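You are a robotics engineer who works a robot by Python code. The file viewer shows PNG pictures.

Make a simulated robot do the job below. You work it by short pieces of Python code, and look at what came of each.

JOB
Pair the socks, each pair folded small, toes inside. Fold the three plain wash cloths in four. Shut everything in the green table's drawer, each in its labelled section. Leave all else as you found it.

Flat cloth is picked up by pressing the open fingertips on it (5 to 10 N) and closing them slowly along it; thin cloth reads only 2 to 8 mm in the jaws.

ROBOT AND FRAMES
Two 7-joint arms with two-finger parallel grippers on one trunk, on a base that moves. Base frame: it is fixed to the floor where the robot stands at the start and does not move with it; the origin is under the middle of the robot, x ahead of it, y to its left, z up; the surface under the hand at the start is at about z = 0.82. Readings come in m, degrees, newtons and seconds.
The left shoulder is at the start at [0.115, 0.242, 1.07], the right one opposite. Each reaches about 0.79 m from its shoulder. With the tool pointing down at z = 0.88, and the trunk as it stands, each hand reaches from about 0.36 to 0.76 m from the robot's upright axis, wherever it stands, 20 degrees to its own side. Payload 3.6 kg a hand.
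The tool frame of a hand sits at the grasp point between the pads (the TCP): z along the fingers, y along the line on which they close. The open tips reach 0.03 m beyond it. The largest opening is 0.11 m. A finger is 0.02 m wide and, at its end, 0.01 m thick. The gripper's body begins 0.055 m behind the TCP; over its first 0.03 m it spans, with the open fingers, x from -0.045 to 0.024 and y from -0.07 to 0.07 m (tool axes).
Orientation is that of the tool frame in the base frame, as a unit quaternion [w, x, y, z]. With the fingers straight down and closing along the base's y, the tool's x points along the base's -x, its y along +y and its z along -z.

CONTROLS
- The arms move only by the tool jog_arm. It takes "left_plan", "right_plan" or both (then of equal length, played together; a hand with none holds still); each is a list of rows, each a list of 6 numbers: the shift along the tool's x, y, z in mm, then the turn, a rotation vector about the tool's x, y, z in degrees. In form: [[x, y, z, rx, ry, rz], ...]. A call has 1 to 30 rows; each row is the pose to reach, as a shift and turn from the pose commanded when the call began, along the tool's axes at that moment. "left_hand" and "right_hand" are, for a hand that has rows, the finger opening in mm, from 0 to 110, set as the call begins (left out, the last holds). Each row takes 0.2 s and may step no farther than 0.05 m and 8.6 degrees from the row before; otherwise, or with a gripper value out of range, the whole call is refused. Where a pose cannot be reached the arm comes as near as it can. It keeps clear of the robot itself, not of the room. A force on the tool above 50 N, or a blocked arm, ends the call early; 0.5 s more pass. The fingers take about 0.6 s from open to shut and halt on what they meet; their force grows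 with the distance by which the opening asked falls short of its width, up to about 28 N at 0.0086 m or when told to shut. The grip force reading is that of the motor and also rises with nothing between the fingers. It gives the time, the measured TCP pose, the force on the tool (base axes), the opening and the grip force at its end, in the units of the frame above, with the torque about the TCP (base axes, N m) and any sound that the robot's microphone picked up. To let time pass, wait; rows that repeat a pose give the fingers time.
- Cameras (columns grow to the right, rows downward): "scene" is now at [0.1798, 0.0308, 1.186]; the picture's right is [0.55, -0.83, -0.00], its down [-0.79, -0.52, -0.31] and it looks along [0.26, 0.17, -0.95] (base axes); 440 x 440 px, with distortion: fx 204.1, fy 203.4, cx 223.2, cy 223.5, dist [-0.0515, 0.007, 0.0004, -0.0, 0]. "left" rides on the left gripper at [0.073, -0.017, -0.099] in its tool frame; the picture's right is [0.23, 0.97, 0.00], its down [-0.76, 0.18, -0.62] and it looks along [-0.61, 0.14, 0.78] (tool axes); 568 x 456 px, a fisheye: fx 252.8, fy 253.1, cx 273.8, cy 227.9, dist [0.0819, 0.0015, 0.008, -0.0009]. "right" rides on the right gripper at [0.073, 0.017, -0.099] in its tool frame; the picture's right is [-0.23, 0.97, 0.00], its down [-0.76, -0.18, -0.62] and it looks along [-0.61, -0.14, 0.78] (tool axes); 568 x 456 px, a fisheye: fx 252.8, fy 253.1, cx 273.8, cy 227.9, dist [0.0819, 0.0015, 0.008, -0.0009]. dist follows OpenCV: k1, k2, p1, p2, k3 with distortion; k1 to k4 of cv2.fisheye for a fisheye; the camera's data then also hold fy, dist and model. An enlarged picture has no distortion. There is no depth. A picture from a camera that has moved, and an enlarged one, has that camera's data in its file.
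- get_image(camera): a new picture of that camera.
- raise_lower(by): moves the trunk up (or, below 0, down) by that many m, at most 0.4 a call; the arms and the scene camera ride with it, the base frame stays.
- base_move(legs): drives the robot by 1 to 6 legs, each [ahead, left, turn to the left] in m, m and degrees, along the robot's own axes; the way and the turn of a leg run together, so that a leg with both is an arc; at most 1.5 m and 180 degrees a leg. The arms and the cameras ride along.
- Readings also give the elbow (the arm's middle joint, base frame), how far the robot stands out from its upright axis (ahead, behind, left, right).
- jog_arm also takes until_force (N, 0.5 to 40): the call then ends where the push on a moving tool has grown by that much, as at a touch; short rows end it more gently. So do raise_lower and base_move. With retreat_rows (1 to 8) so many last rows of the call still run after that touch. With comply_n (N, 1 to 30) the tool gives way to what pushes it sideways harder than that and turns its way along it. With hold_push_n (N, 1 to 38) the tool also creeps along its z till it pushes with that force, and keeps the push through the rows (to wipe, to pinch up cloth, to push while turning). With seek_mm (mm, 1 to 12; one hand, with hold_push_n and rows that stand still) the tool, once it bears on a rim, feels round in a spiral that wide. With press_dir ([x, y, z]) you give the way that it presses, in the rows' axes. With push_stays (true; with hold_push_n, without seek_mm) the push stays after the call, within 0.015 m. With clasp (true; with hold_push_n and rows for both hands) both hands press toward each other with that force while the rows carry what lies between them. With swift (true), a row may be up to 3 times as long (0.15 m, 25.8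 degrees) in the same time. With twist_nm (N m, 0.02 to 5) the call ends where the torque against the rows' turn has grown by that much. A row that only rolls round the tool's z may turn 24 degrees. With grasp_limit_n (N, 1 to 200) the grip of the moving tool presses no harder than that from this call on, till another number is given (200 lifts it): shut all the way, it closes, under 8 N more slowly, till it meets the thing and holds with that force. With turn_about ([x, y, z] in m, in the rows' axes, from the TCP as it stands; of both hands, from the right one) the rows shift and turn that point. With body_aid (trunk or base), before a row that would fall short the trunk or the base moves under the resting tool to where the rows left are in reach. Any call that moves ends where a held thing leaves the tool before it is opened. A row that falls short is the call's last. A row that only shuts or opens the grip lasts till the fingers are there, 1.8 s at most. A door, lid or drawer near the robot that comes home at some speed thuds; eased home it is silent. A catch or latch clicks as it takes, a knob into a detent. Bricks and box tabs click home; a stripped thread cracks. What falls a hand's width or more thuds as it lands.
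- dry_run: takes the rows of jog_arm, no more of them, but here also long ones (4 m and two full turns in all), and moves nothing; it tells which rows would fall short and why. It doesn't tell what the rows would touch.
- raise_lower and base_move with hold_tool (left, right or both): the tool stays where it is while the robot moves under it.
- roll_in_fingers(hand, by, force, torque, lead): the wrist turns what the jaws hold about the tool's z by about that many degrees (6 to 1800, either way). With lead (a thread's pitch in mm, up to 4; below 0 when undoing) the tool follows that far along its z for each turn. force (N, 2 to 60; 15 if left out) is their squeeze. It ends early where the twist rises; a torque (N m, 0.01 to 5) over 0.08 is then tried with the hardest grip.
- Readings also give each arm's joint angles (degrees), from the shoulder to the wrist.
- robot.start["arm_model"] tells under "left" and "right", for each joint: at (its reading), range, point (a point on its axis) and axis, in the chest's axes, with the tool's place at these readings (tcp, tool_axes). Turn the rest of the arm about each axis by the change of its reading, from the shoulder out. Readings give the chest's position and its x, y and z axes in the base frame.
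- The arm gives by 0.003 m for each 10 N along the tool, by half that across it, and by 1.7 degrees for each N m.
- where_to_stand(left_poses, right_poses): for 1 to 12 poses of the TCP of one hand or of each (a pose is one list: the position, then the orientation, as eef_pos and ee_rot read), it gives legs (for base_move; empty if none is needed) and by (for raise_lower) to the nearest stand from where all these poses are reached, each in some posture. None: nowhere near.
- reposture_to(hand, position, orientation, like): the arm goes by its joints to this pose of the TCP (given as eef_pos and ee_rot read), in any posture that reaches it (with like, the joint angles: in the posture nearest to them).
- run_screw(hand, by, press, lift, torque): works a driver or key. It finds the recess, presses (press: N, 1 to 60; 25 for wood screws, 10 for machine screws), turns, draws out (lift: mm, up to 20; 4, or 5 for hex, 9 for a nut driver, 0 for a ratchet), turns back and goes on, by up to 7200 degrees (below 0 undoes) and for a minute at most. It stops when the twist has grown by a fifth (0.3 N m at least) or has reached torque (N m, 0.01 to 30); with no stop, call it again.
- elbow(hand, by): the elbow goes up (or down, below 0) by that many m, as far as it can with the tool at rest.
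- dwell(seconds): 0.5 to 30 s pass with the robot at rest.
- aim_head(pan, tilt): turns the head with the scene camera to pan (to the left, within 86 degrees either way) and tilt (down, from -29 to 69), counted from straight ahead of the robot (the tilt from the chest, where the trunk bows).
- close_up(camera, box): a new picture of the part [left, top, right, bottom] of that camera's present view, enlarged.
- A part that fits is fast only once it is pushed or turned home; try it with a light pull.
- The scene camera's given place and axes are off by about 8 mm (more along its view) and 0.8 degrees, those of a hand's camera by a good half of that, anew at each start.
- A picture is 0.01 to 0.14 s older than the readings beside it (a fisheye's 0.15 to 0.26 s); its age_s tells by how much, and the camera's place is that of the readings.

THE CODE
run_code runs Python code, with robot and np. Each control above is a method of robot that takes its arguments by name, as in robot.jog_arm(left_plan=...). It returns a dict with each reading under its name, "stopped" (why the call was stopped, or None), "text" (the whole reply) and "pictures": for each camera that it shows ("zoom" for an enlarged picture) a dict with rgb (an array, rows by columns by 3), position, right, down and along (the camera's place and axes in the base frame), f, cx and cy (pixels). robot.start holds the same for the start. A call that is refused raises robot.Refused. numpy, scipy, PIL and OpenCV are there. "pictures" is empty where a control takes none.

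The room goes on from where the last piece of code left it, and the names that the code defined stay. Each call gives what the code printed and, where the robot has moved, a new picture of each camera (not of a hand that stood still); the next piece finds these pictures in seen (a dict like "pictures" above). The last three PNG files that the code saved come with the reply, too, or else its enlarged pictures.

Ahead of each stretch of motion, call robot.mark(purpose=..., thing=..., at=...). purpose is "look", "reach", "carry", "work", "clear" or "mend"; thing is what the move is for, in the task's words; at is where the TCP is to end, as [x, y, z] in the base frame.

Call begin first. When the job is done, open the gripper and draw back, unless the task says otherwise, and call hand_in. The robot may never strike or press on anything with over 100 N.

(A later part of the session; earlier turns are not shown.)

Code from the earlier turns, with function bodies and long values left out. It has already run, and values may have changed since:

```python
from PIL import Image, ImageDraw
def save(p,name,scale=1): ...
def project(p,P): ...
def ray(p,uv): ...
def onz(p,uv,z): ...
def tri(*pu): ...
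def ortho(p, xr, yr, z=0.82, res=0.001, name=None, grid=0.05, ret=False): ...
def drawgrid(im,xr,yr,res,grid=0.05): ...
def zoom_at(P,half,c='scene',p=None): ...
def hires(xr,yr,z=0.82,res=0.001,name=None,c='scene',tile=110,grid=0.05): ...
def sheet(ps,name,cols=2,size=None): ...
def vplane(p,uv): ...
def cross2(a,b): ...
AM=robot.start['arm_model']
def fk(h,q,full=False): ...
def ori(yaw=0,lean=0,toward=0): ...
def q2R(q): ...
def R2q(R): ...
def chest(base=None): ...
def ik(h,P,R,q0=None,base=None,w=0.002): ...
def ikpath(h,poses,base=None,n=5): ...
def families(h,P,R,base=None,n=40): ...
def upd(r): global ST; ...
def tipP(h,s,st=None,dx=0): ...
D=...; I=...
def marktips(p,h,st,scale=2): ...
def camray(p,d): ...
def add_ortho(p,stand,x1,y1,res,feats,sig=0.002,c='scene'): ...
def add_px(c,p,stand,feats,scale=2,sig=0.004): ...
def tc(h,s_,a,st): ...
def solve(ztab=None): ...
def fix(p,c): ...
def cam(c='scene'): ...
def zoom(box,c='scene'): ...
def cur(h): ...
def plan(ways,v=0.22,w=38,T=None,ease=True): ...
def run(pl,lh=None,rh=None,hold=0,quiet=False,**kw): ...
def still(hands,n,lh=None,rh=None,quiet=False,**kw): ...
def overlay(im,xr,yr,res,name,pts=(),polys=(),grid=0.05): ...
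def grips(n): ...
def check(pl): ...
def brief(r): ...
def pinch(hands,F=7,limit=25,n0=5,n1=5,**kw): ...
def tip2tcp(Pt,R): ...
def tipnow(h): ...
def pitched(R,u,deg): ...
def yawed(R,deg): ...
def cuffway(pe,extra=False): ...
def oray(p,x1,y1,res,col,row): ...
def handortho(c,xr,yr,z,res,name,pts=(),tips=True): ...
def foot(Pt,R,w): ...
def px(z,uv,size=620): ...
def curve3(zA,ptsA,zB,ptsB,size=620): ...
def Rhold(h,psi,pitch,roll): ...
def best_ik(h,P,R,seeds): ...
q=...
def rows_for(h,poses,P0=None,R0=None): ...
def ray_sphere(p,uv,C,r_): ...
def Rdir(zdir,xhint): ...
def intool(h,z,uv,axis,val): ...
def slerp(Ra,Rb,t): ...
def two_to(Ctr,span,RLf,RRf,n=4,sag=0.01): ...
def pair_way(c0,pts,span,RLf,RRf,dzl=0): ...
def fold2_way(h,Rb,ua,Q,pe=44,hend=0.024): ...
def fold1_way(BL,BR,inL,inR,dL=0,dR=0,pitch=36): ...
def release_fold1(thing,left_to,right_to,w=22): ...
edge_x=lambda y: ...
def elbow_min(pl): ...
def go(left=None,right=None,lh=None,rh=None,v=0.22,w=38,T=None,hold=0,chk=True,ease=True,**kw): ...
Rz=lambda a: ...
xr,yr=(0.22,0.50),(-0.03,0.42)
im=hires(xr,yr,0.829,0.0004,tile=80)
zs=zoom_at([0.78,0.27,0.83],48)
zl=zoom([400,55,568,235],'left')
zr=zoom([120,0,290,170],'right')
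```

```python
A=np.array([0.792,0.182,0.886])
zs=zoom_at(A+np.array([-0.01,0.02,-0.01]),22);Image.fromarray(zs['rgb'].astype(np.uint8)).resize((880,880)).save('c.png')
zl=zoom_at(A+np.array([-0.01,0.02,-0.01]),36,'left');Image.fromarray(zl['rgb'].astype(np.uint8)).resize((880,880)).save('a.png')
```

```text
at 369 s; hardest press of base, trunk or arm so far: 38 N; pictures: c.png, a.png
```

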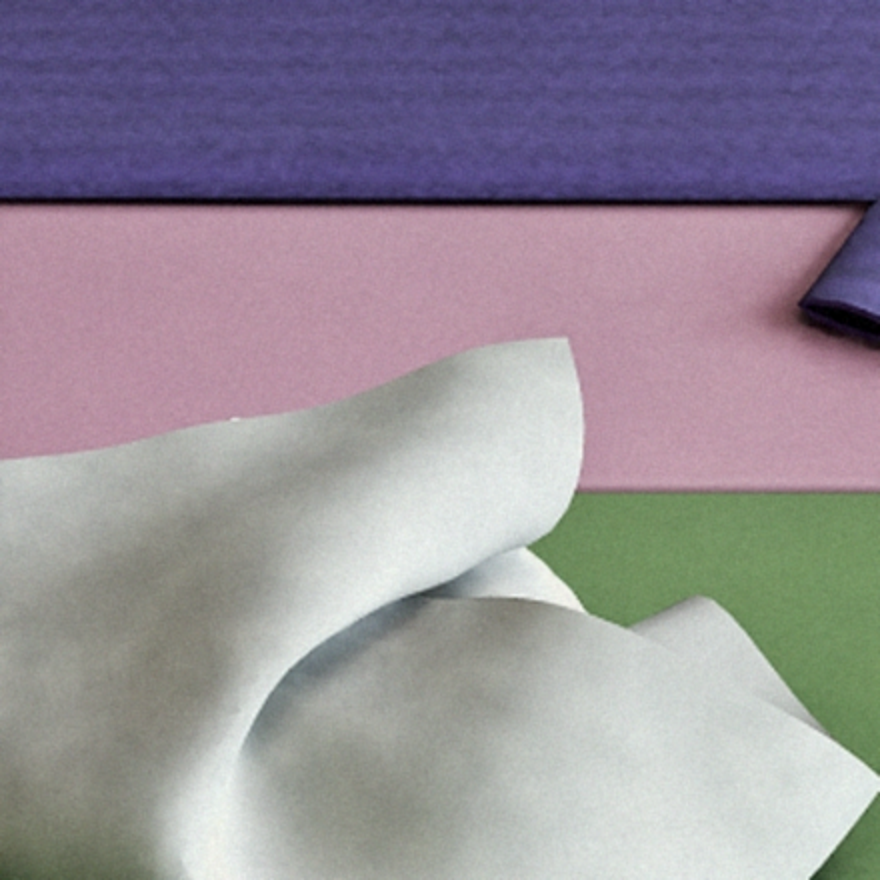

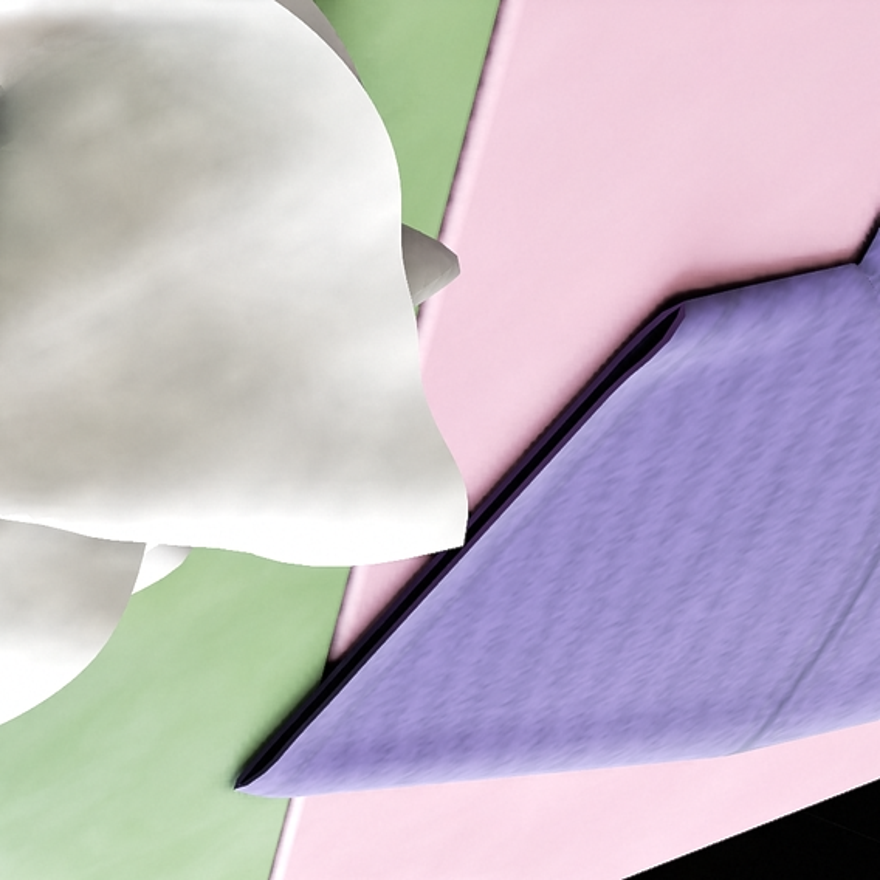

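```python
Rv=Rdir([0.35,0.72,-0.60],[1,0,0])
wr=[(tip2tcp([0.765,0.085,0.915],Rv),Rv)]
ikpath('right',wr)
robot.mark(purpose='reach',thing='white wash cloth, top corner',at=list(wr[-1][0]))
go(right=wr,v=0.18)
```

```text
right [0.755 0.063 0.933] err 0.000 0.0 q [  89.   27.  -55.   52. -101.   74.    5.] elbow [ 0.41 -0.15  1.  ]
t=372.0 
 L P[0.4705, 0.419, 0.9807] F[-0.6, 0.3, -0.2] w0.0363 g0.0 q[120, 50, -88, 117, 135, -116, -30] el[0.3, 0.66, 1.13]
 R P[0.7549, 0.0636, 0.9331] F[0.2, 0.3, 0.4] w0.0359 g0.0 q[89, 26, -53, 51, -103, 75, 4] el[0.41, -0.15, 1.0]
 hardest press of base, trunk or arm so far: 38 N
at 372 s; hardest press of base, trunk or arm so far: 38 N; pictures: scene, right
```

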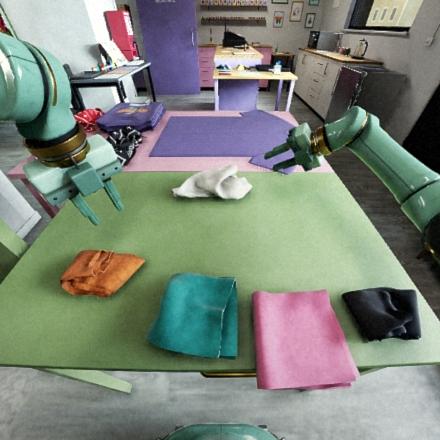

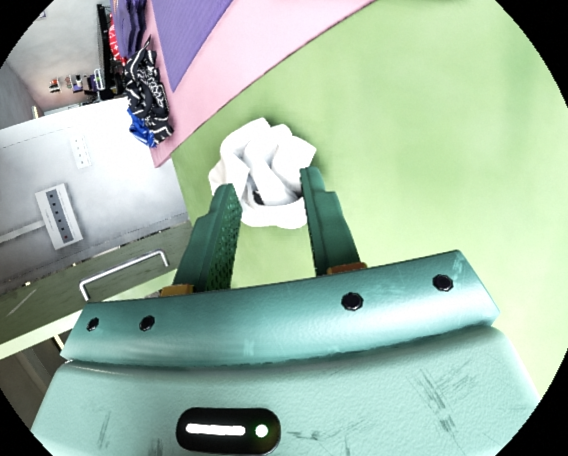

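```python
zr=zoom_at([0.78,0.20,0.85],95,'right');Image.fromarray(zr['rgb'].astype(np.uint8)).resize((880,880)).save('b.png')
print(project(zr,A)*880/568)
```

```text
[[350.9631 460.8256]]
at 372 s; hardest press of base, trunk or arm so far: 38 N; pictures: b.png
```

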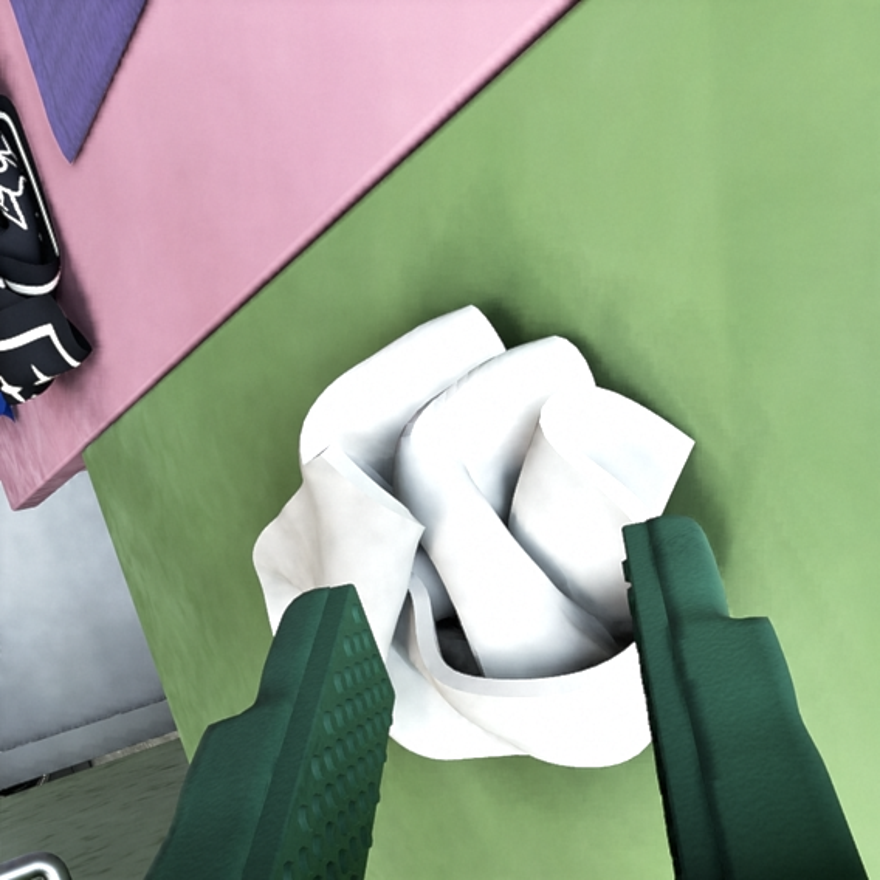

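```python
zr2=zoom_at(A+np.array([-0.005,0.0,-0.012]),36,'right')
g=zr2['rgb'].astype(float);g=np.clip((g-130)/125,0,1)**1.6*255
Image.fromarray(g.astype(np.uint8)).resize((880,880)).save('b.png')
zs=zoom_at(A+np.array([-0.01,0.02,-0.01]),22);Image.fromarray(zs['rgb'].astype(np.uint8)).resize((880,880)).save('c.png')
X,e=tri((zs,px(zs,(567,339),880)),(zr,px(zr,(328,448),880)),(zl,px(zl,(464,546),880)));print('A',np.round(X,4),np.round(e,4))
for a in[(548,535),(583,440)]:
  for b in [(422,528),(375,488)]:
    X,e=tri((zs,px(zs,a,880)),(zr,px(zr,b,880)));print(a,b,np.round(X,4),np.round(e,4))
print('C',onz(zr,px(zr,(693,440),880),0.82))
curve3(zs,[(465,352),(400,378),(330,403),(235,420)],zl,[(464,546),(467,500),(423,400),(412,310),(400,230),(398,160),(360,80)],880)
```

```text
A [0.7934 0.1827 0.8876] [0.0001 0.0034 0.0034]
(548, 535) (422, 528) [0.7723 0.1854 0.8679] [0.0025 0.0025]
(548, 535) (375, 488) [0.7806 0.1878 0.8701] [0.0091 0.0091]
(583, 440) (422, 528) [0.7756 0.1782 0.8773] [0.003 0.003]
(583, 440) (375, 488) [0.7836 0.1807 0.8792] [0.0032 0.0032]
C [[0.7802 0.1422 0.82  ]]
(465, 352) [0.7765 0.1984 0.8944] 0.0001
(400, 378) [0.7799 0.2084 0.8877] 0.0001
(330, 403) [0.7777 0.2192 0.8841] 0.0001
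(235, 420) [0.7705 0.2335 0.8848] 0.0001
at 372 s; hardest press of base, trunk or arm so far: 38 N; pictures: b.png, c.png
```

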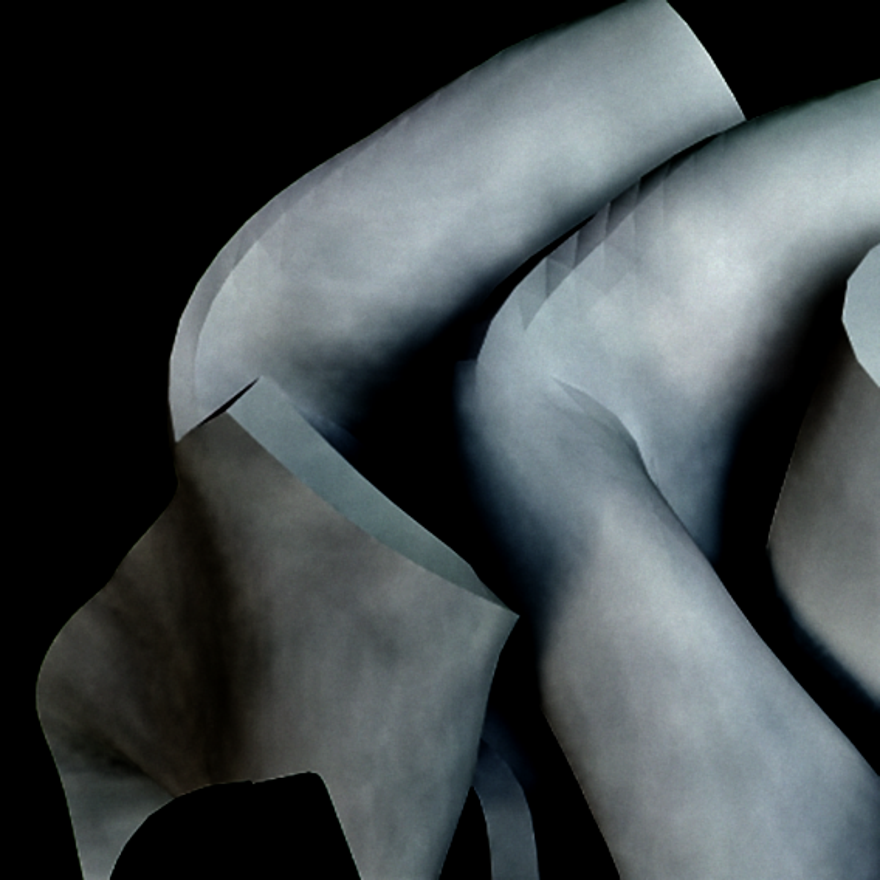

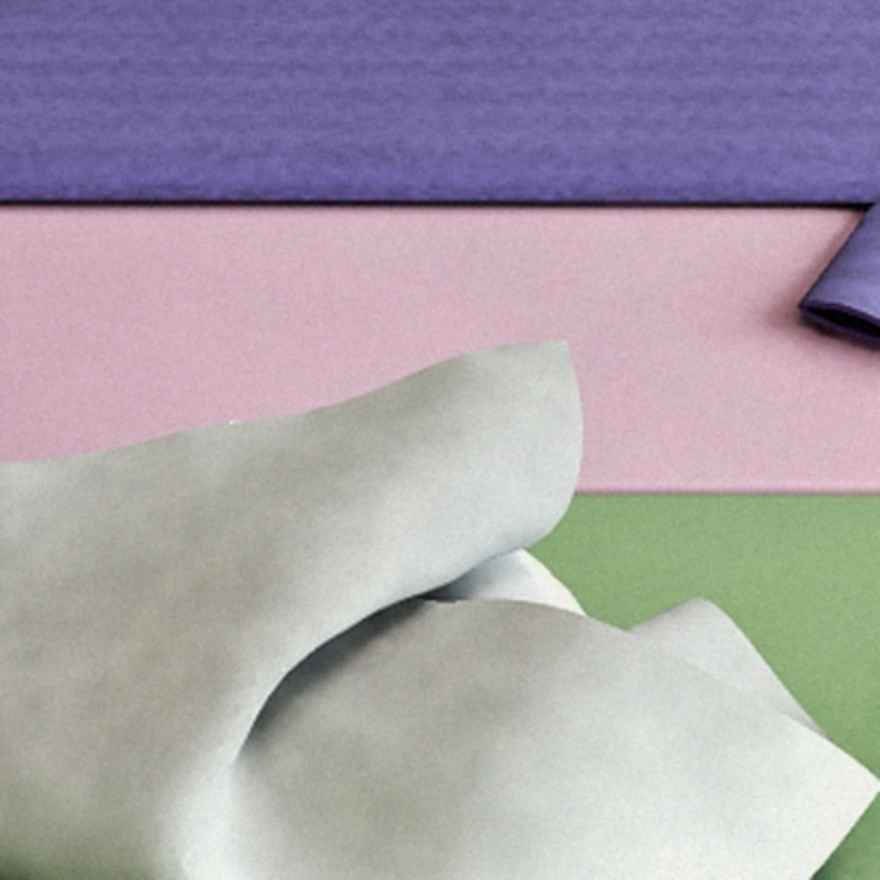

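```python
dA=np.array([0.12,0.79,-0.60]);dA/=np.linalg.norm(dA)
RA=Rdir(dA,[0.80,0.27,0.52]);print(np.round(RA,2))
TA=np.array([0.782,0.203,0.881])
wr=[(tip2tcp(TA-dA*0.042,RA),RA)]
ikpath('right',wr+[(tip2tcp(TA,RA),RA)])
go(right=wr,rh=38,v=0.12)
zr=zoom([190,90,370,270],'right');g=zr['rgb'].astype(float);g=np.clip((g-30)/225,0,1)**1.8*255
I=Image.fromarray(g.astype(np.uint8)).resize((880,880));D=ImageDraw.Draw(I)
for pl in foot(TA,RA,0.038):
    q=project(zr,np.array(pl))*880/568;D.line([tuple(x) for x in list(q)+[q[0]]],fill=(255,0,0),width=2)
q=project(zr,A)[0]*880/568;D.ellipse([q[0]-4,q[1]-4,q[0]+4,q[1]+4],outline=(0,0,255),width=2)
I.save('b.png')
zs=zoom_at(A,30);Image.fromarray(zs['rgb'].astype(np.uint8)).resize((880,880)).save('c.png')
```

```text
[[ 0.81  0.58  0.12]
 [ 0.27 -0.55  0.79]
 [ 0.52 -0.61 -0.6 ]]
right [0.773 0.146 0.924] err 0.015 3.8 q [ 99.   3. -56.  11. -98.  85. -54.] elbow [ 0.44 -0.03  1.05]
right [0.778 0.179 0.899] err 0.021 5.2 q [ 97.  -0. -53.  11. -99.  79. -52.] elbow [ 0.43 -0.01  1.04]
right hand would fall short: row 5, 6, 7 (row 5: the arm is stretched; short by 0.015 m and 7.0 degrees; the last pose is in reach with the trunk moved by -0.1 m; with body_aid the robot looks for a place from which the rows are in reach)
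Traceback (most recent call last):
  File "code165", line 7, in <module>
    go(right=wr,rh=38,v=0.12)
    ~~^^^^^^^^^^^^^^^^^^^^^^^
  File "code144", line 13, in go
    if chk and not check(pl): raise RuntimeError('out of reach')
                              ^^^^^^^^^^^^^^^^^^^^^^^^^^^^^^^^^^
RuntimeError: out of reach
at 372 s; hardest press of base, trunk or arm so far: 38 N; pictures: scene
```

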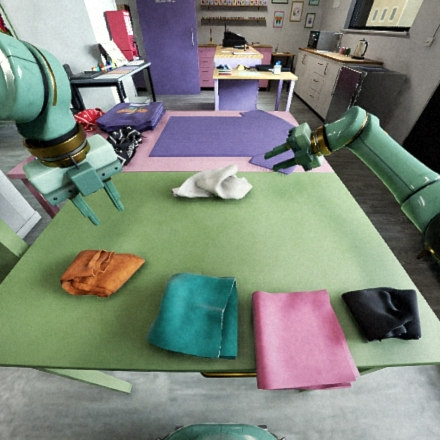

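```python
dA=np.array([0.30,0.76,-0.57]);dA/=np.linalg.norm(dA)
RA=Rdir(dA,[0.82,0.10,0.52]);print(np.round(RA,2))
TA=np.array([0.784,0.203,0.881])
wr=[(tip2tcp(TA-dA*0.042,RA),RA)]
ikpath('right',wr+[(tip2tcp(TA,RA),RA)])
go(right=wr,rh=38,v=0.12)
def showA():
    zr=zoom([190,90,370,270],'right');g=zr['rgb'].astype(float);g=np.clip((g-30)/225,0,1)**1.8*255
    I=Image.fromarray(g.astype(np.uint8)).resize((880,880));D=ImageDraw.Draw(I)
    for pl in foot(TA,RA,0.038):
        q=project(zr,np.array(pl))*880/568;D.line([tuple(x) for x in list(q)+[q[0]]],fill=(255,0,0),width=2)
    q=project(zr,A)[0]*880/568;D.ellipse([q[0]-4,q[1]-4,q[0]+4,q[1]+4],outline=(0,0,255),width=2)
    I.save('b.png')
    zs=zoom_at(A,30);Image.fromarray(zs['rgb'].astype(np.uint8)).resize((880,880)).save('c.png')
    return zr,zs
zr3,zs3=showA()
```

```text
[[ 0.83  0.47  0.3 ]
 [ 0.08 -0.64  0.76]
 [ 0.55 -0.61 -0.57]]
right [0.762 0.148 0.922] err 0.000 0.0 q [  91.   13.  -55.   39. -101.   72.  -27.] elbow [ 0.43 -0.08  1.01]
right [0.775 0.18  0.898] err 0.001 0.2 q [ 96.  -1. -52.  11. -98.  71. -42.] elbow [ 0.43 -0.01  1.04]
t=373.6 
 L P[0.4704, 0.4192, 0.9808] F[-0.5, 0.3, -0.7] w0.0363 g0.1 q[120, 50, -88, 117, 135, -116, -30] el[0.3, 0.66, 1.13]
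 R P[0.7621, 0.1492, 0.9224] F[-0.2, 0.2, 0.2] w0.0391 g0.1 q[91, 14, -55, 40, -101, 71, -26] el[0.43, -0.08, 1.01]
 hardest press of base, trunk or arm so far: 38 N
at 374 s; hardest press of base, trunk or arm so far: 38 N; pictures: scene, right, b.png, c.png
```

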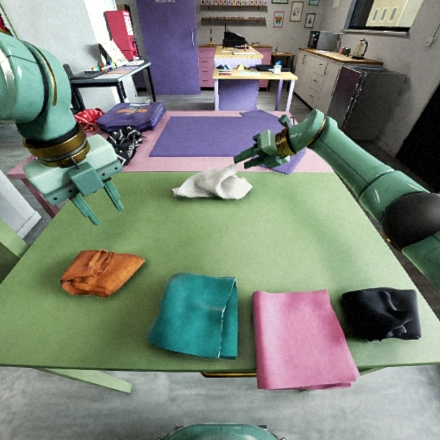

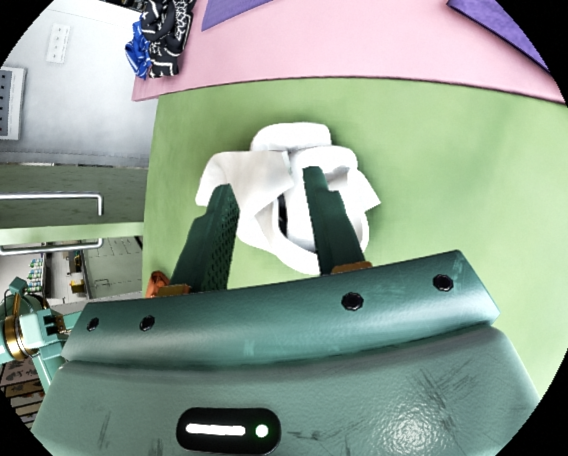

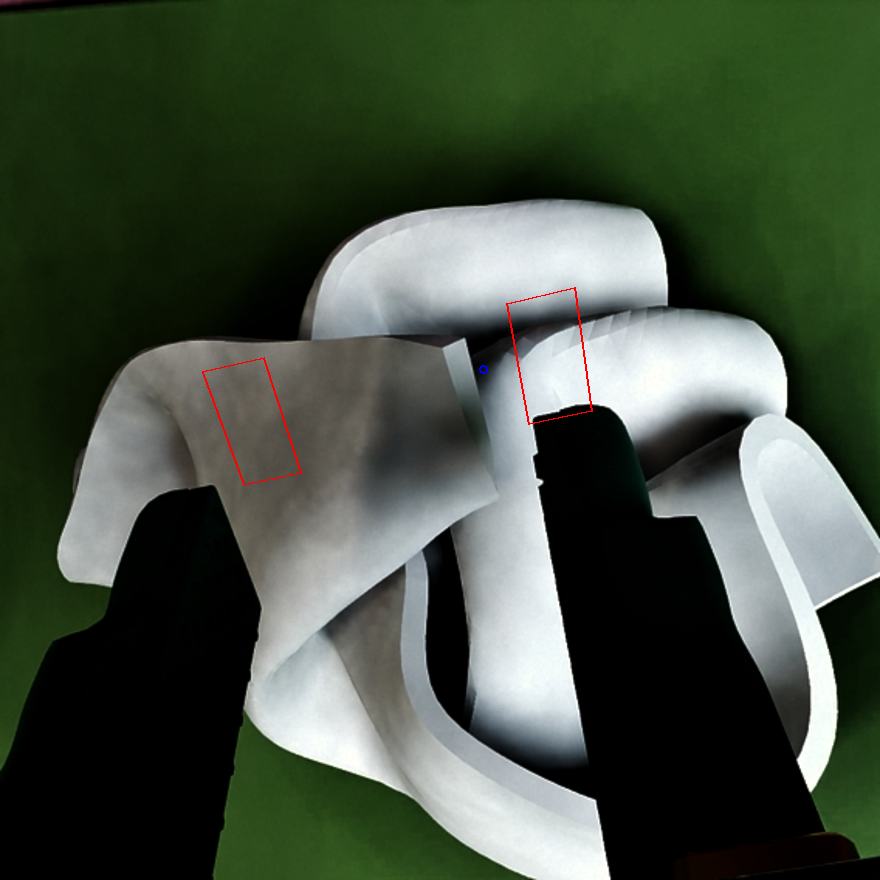

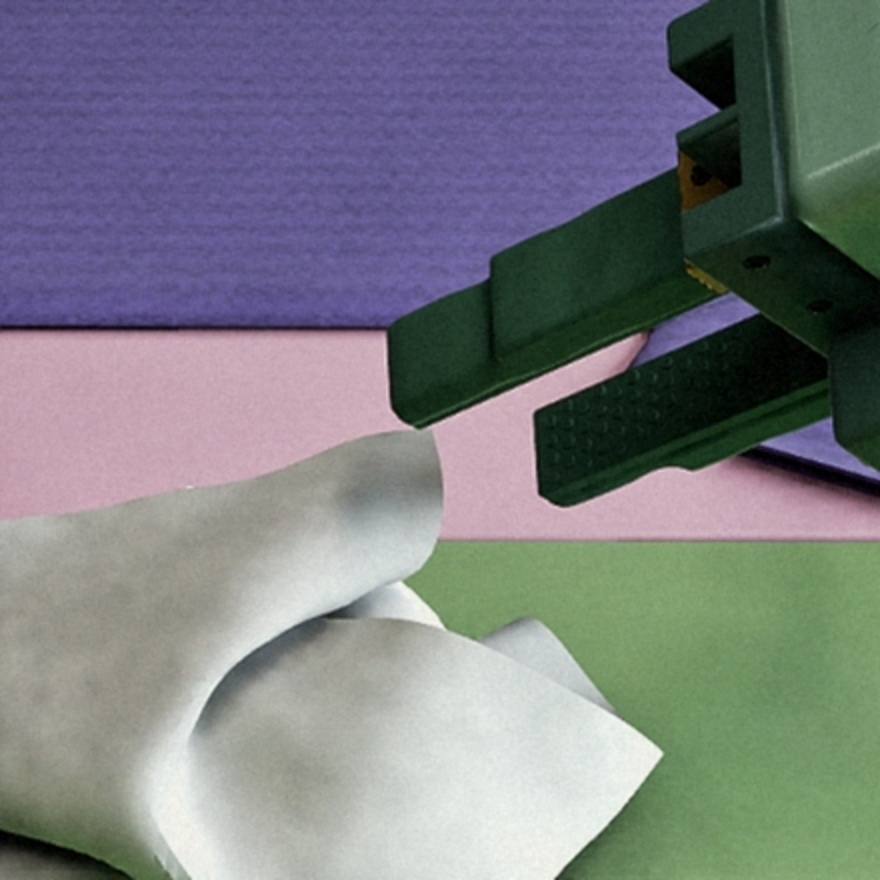

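```python
P,R=cur('right');tip=tipnow('right')
for n,a,b,c in[('A',(243,394),(453,344),(433,433)),('wrap',(518,614),(497,494),(425,565))]:
    X,e=tri((zr2,px(zr2,a,880)),(zr3,px(zr3,b,880)));print(n,np.round(X,4),np.round(e,4),'tool',np.round(R.T@(X-tip),4))
    X,e=tri((zs3,px(zs3,c,880)),(zr3,px(zr3,b,880)));print(n,np.round(X,4),np.round(e,4),'tool',np.round(R.T@(X-tip),4))
X,e=tri((zr2,px(zr2,(462,362),880)),(zr3,px(zr3,(487,385),880)));print('fold',np.round(X,4),np.round(e,4),np.round(R.T@(X-tip),4))
```

```text
A [0.7949 0.1859 0.8893] [0.0008 0.0008] tool [0.0122 0.0116 0.0269]
A [0.7933 0.1837 0.8884] [0.0023 0.0023] tool [0.0102 0.0128 0.0252]
wrap [0.7731 0.1893 0.8674] [0.0003 0.0003] tool [-0.0175  0.0126  0.0355]
wrap [0.7726 0.1846 0.8687] [0.0028 0.0028] tool [-0.0177  0.0146  0.031 ]
fold [0.7914 0.203  0.8609] [0.0038 0.0038] [-0.0047  0.0162  0.0551]
at 374 s; hardest press of base, trunk or arm so far: 38 N; pictures: none, as the robot has not moved
```

```python
RA2=Rz(-3.5)@RA
TA2=tip+R@np.array([-0.0005,0.0,0.045])
go(right=[(tip2tcp(TA2,RA2),RA2)],v=0.08,quiet=True)
robot.mark(purpose='work',thing='white wash cloth, grip the corner',at=list(cur('right')[0]))
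still(['right'],3,rh=0,grasp_limit_n=25)
zr=zoom([190,110,370,290],'right');g=zr['rgb'].astype(float);g=np.clip((g-10)/245,0,1)**1.3*255
Image.fromarray(g.astype(np.uint8)).resize((880,880)).save('b.png')
zs=zoom_at(A,30);Image.fromarray(zs['rgb'].astype(np.uint8)).resize((880,880)).save('c.png')
```

```text
t=376.8 
 L P[0.4704, 0.4191, 0.9808] F[-0.5, 0.3, -0.6] w0.0363 g0.1 q[120, 50, -88, 117, 135, -116, -30] el[0.3, 0.66, 1.13]
 R P[0.7745, 0.1826, 0.8957] F[-0.1, 0.6, 0.0] w0.0032 g25.0 q[91, 6, -54, 29, -100, 65, -27] el[0.43, -0.04, 1.01]
 hardest press of base, trunk or arm so far: 38 N
at 377 s; hardest press of base, trunk or arm so far: 38 N; pictures: scene, right, b.png, c.png
```

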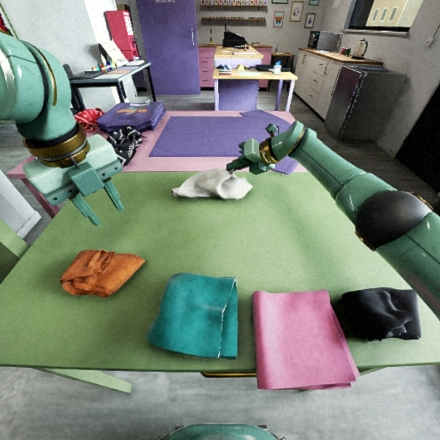

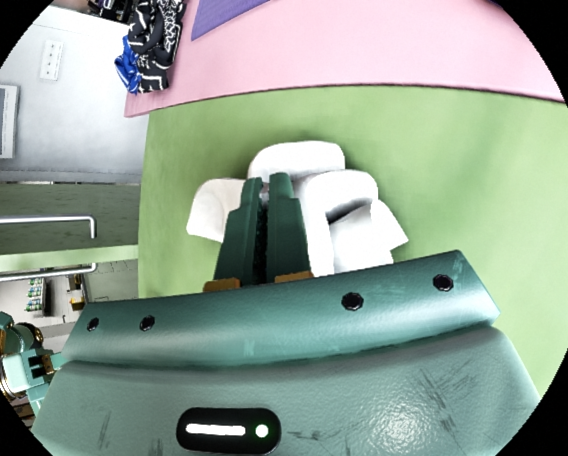

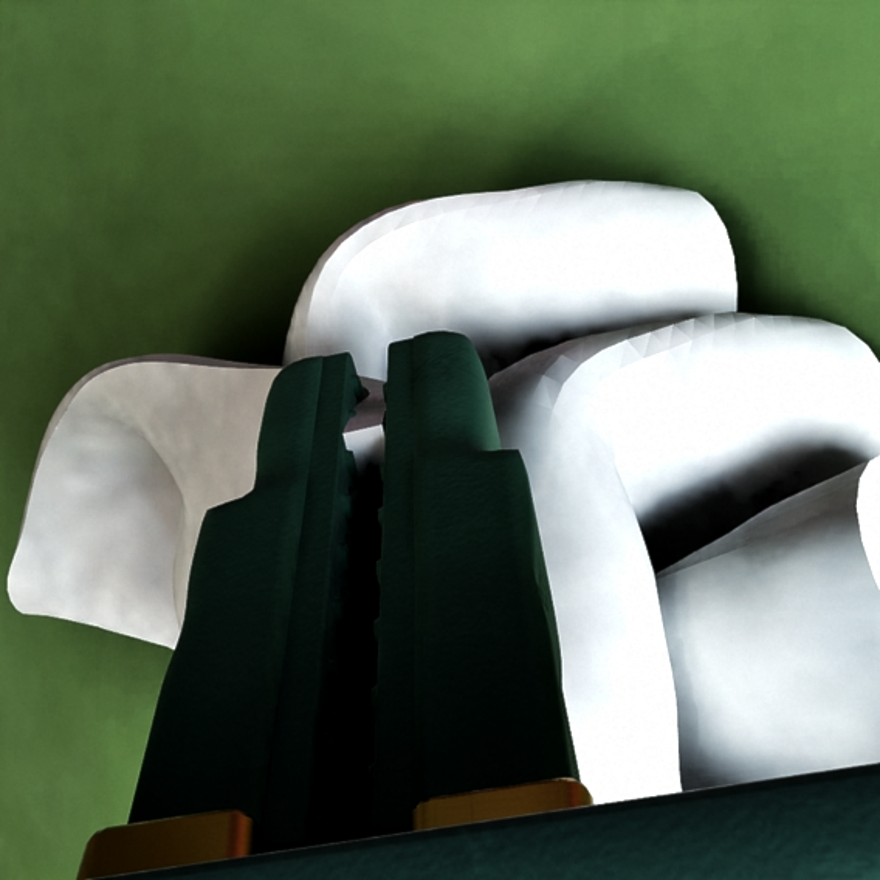

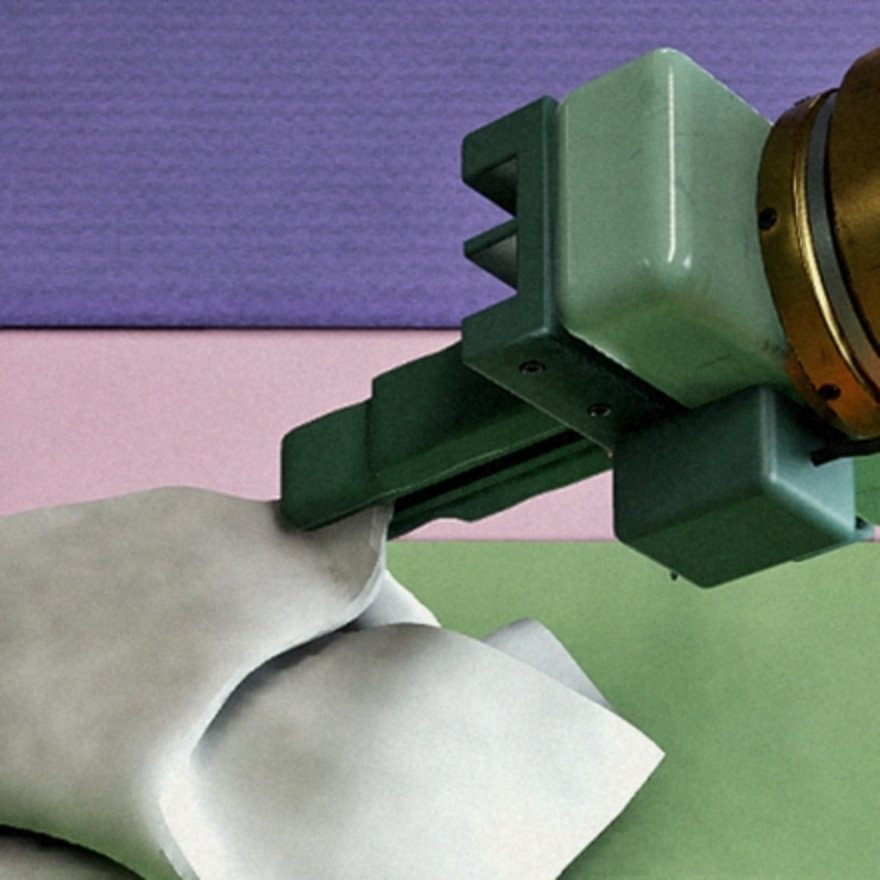

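```python
Rh1=ori(-185,48,55);Rh2=ori(-220,46,42);Rh3=ori(-240,48,36)
wr=[(tip2tcp([0.765,0.205,0.98],Rh1),Rh1),(tip2tcp([0.74,0.225,1.13],Rh2),Rh2),(tip2tcp([0.715,0.245,1.27],Rh3),Rh3)]
ikpath('right',wr)
print(check(plan({'right':wr})))
print(AM['right']['range'])
```

```text
right [0.752 0.187 1.   ] err 0.000 0.0 q [ 100.   13.  -62.   52. -117.   72.   22.] elbow [ 0.44 -0.08  1.05]
right [0.724 0.211 1.151] err 0.000 0.0 q [ 118.    7.  -64.   50. -127.   86.   61.] elbow [ 0.43 -0.05  1.15]
right [0.697 0.232 1.29 ] err 0.004 1.0 q [ 139.  -12.  -60.   11. -128.   92.   64.] elbow [0.36 0.05 1.25]
right hand would fall short: row 12 (row 12: the arm is stretched; short by 0.012 m and 1.0 degrees; the last pose is in reach with the trunk moved by 0.05 m; with body_aid the robot looks for a place from which the rows are in reach)
False
[[-66.0, 170.0], [-23.0, 147.0], [-147.0, 147.0], [2.0, 144.0], [-164.0, 164.0], [-164.0, 164.0], [-172.0, 172.0]]
at 377 s; hardest press of base, trunk or arm so far: 38 N; pictures: scene
```

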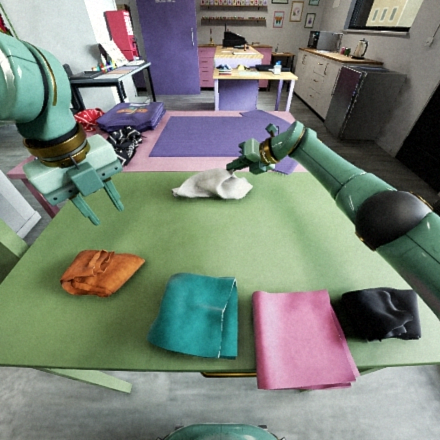

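```python
Rh3=ori(-240,52,36)
wr=[(tip2tcp([0.765,0.205,0.98],Rh1),Rh1),(tip2tcp([0.735,0.225,1.13],Rh2),Rh2),(tip2tcp([0.705,0.24,1.265],Rh3),Rh3)]
robot.mark(purpose='work',thing='white wash cloth, lift it open',at=list(wr[-1][0]))
go(right=wr,v=0.2)
```

```text
t=379.7 
 L P[0.4704, 0.4192, 0.9807] F[-0.5, -0.1, -0.5] w0.0363 g0.1 q[120, 50, -88, 117, 135, -116, -30] el[0.3, 0.66, 1.13]
 R P[0.6835, 0.2273, 1.2836] F[-0.4, 0.9, -0.5] w0.0032 g25.2 q[132, 1, -62, 42, -131, 92, 80] el[0.4, -0.02, 1.22]
 hardest press of base, trunk or arm so far: 38 N
at 380 s; hardest press of base, trunk or arm so far: 38 N; pictures: scene, right
```

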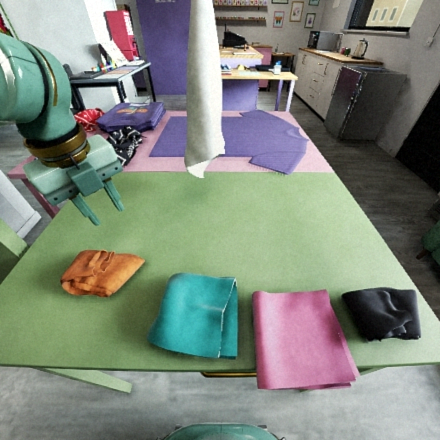

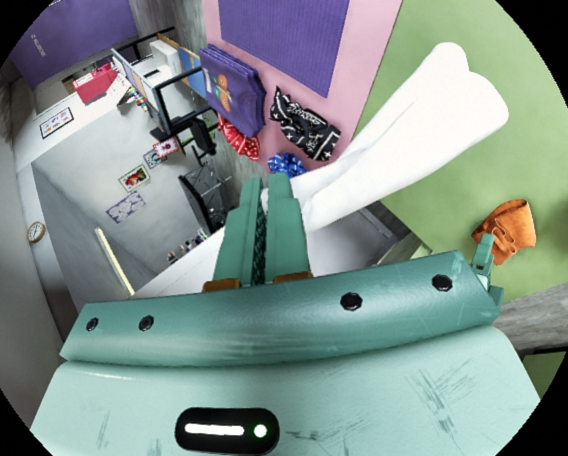

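```python
zs=zoom([130,0,330,200]);Image.fromarray(zs['rgb'].astype(np.uint8)).resize((880,880)).save('c.png')
Image.fromarray(cam('left')['rgb'].astype(np.uint8)).resize((1136,912)).save('a.png')
Image.fromarray(cam('right')['rgb'].astype(np.uint8)).resize((1136,912)).save('b.png')
```

```text
at 383 s; hardest press of base, trunk or arm so far: 38 N; pictures: c.png, a.png, b.png
```

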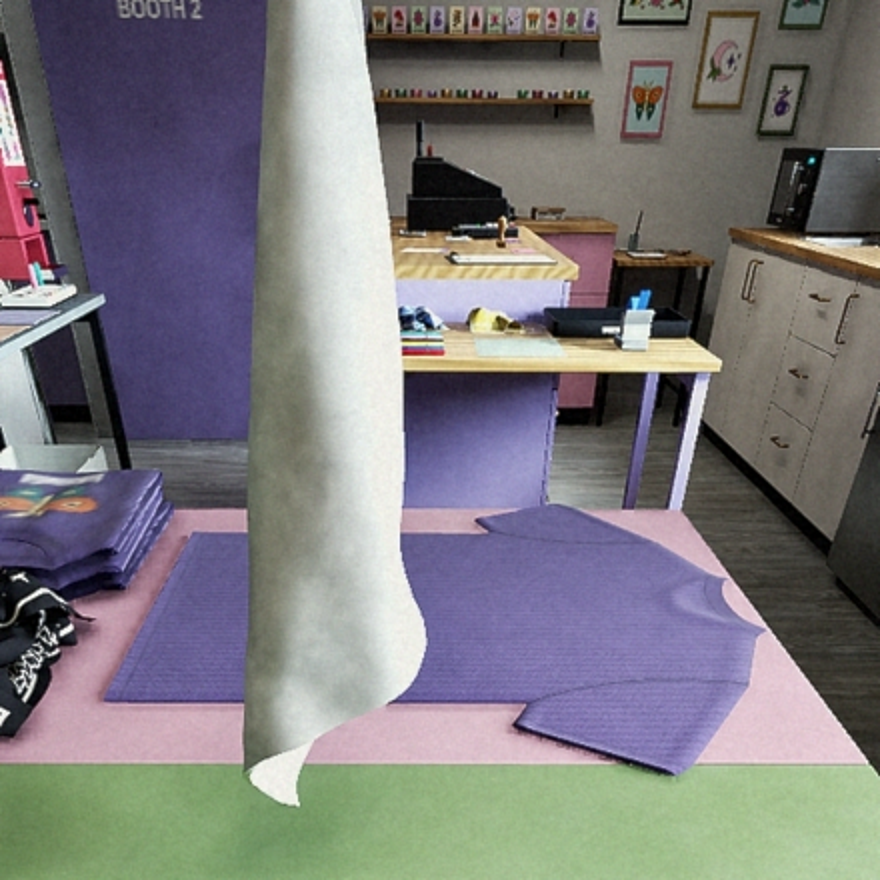

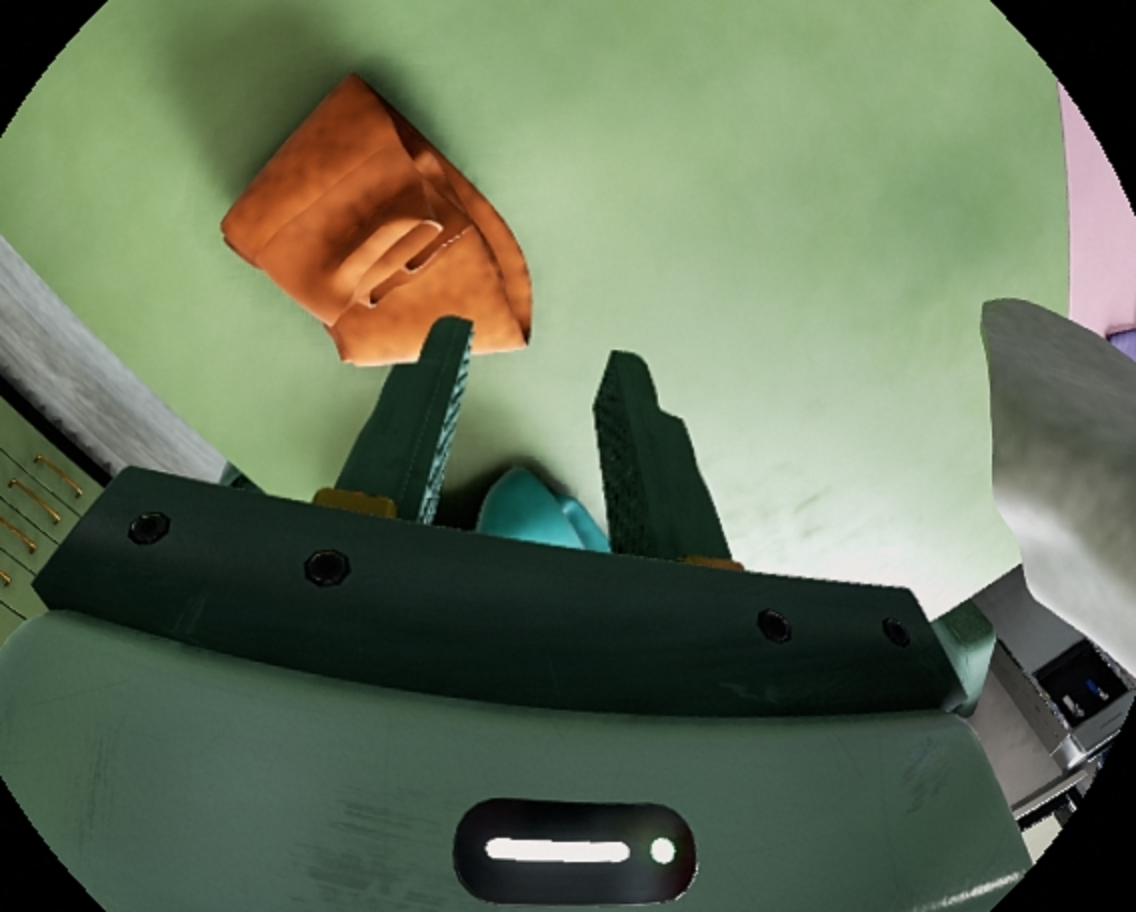

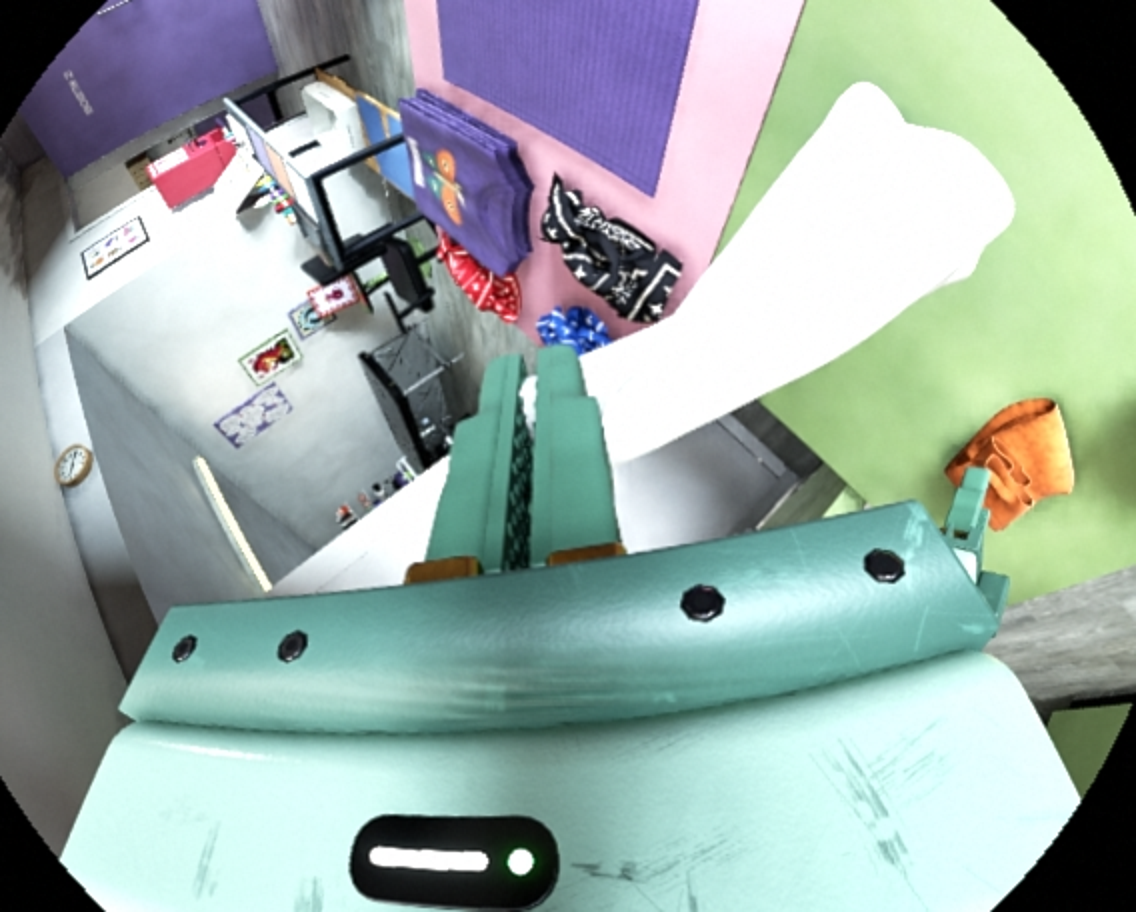

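```python
zr=zoom([300,20,530,250],'right');g=zr['rgb'].astype(float);print(np.percentile(g,[50,90,99]))
g=np.clip((g-150)/105,0,1)**2*255
Image.fromarray(g.astype(np.uint8)).resize((880,880)).save('b.png')
zr=zoom([390,25,520,155],'right');Image.fromarray(zr['rgb'].astype(np.uint8)).resize((880,880)).save('c.png')
zl=zoom([400,130,568,360],'left');Image.fromarray(zl['rgb'].astype(np.uint8)).resize((880,880)).save('a.png')
```

```text
[155. 239. 255.]
at 385 s; hardest press of base, trunk or arm so far: 38 N; pictures: b.png, c.png, a.png
```

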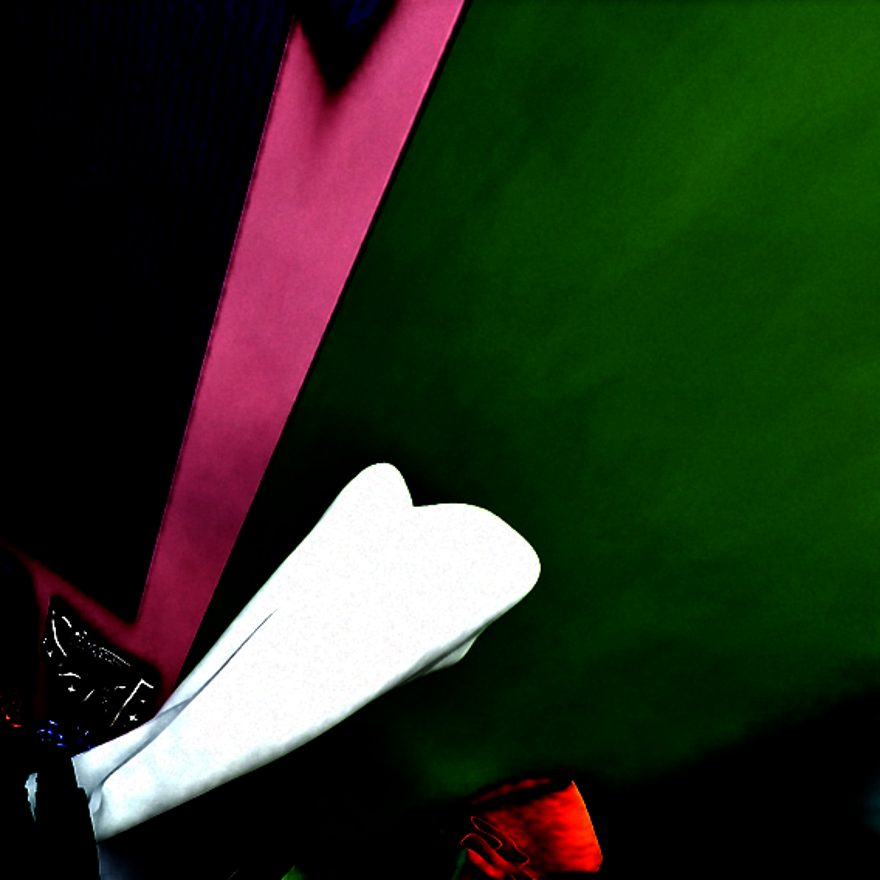

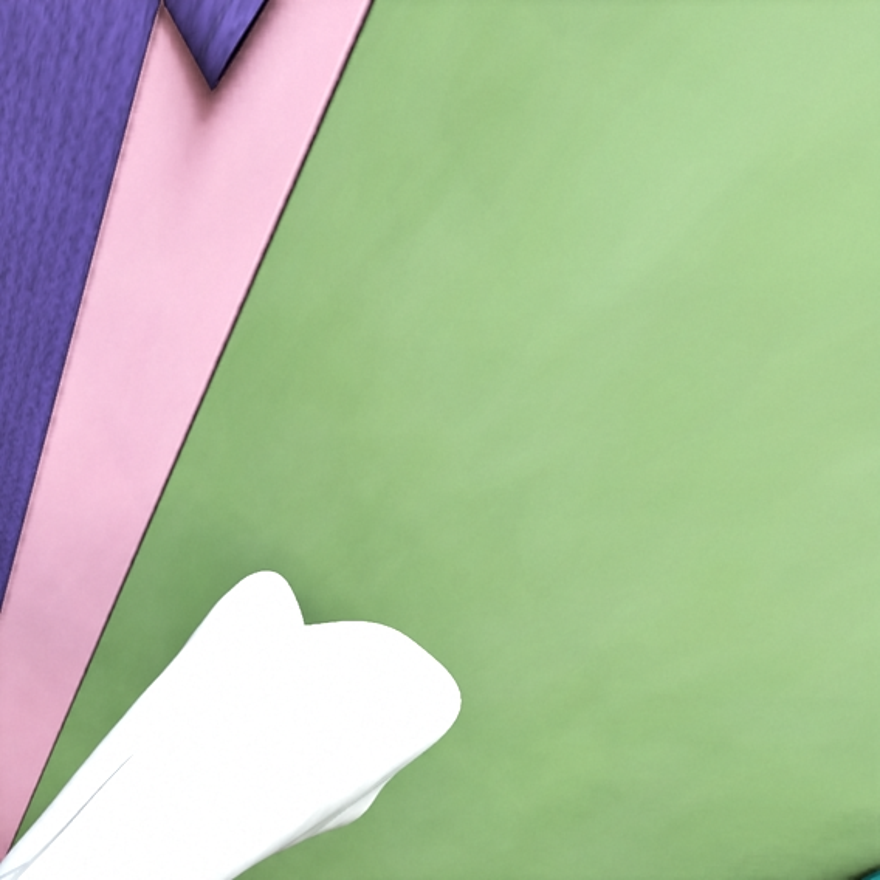

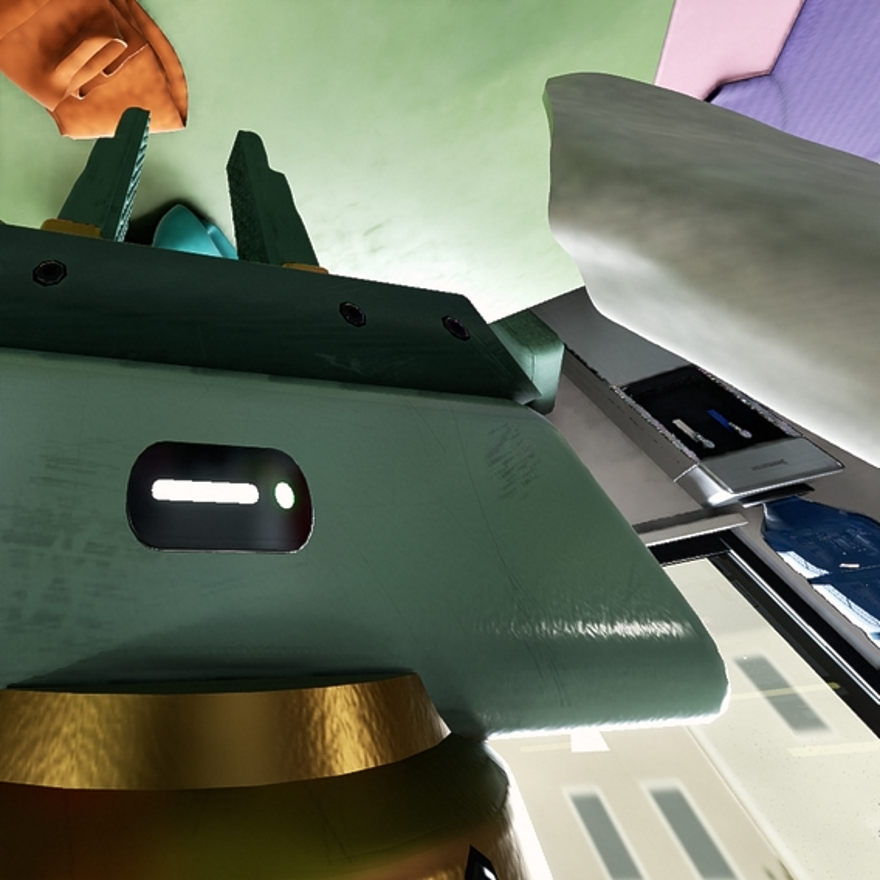

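```python
Rh4=ori(-192,50,38)
wr=[(tip2tcp([0.71,0.255,1.25],Rh4),Rh4)]
ikpath('right',wr)
go(right=wr,v=0.1,w=30)
```

```text
right [0.692 0.241 1.269] err 0.000 0.0 q [ 133.   -3.  -66.   33. -124.   90.   29.] elbow [0.39 0.01 1.23]
t=387.9 
 L P[0.4704, 0.4192, 0.9808] F[-0.4, 0.1, -0.7] w0.0363 g0.1 q[120, 50, -88, 117, 135, -116, -30] el[0.3, 0.66, 1.13]
 R P[0.6928, 0.2405, 1.269] F[-0.1, 0.5, -0.6] w0.0032 g25.3 q[134, -3, -67, 32, -123, 90, 29] el[0.39, 0.01, 1.23]
 hardest press of base, trunk or arm so far: 38 N
at 388 s; hardest press of base, trunk or arm so far: 38 N; pictures: scene, right
```

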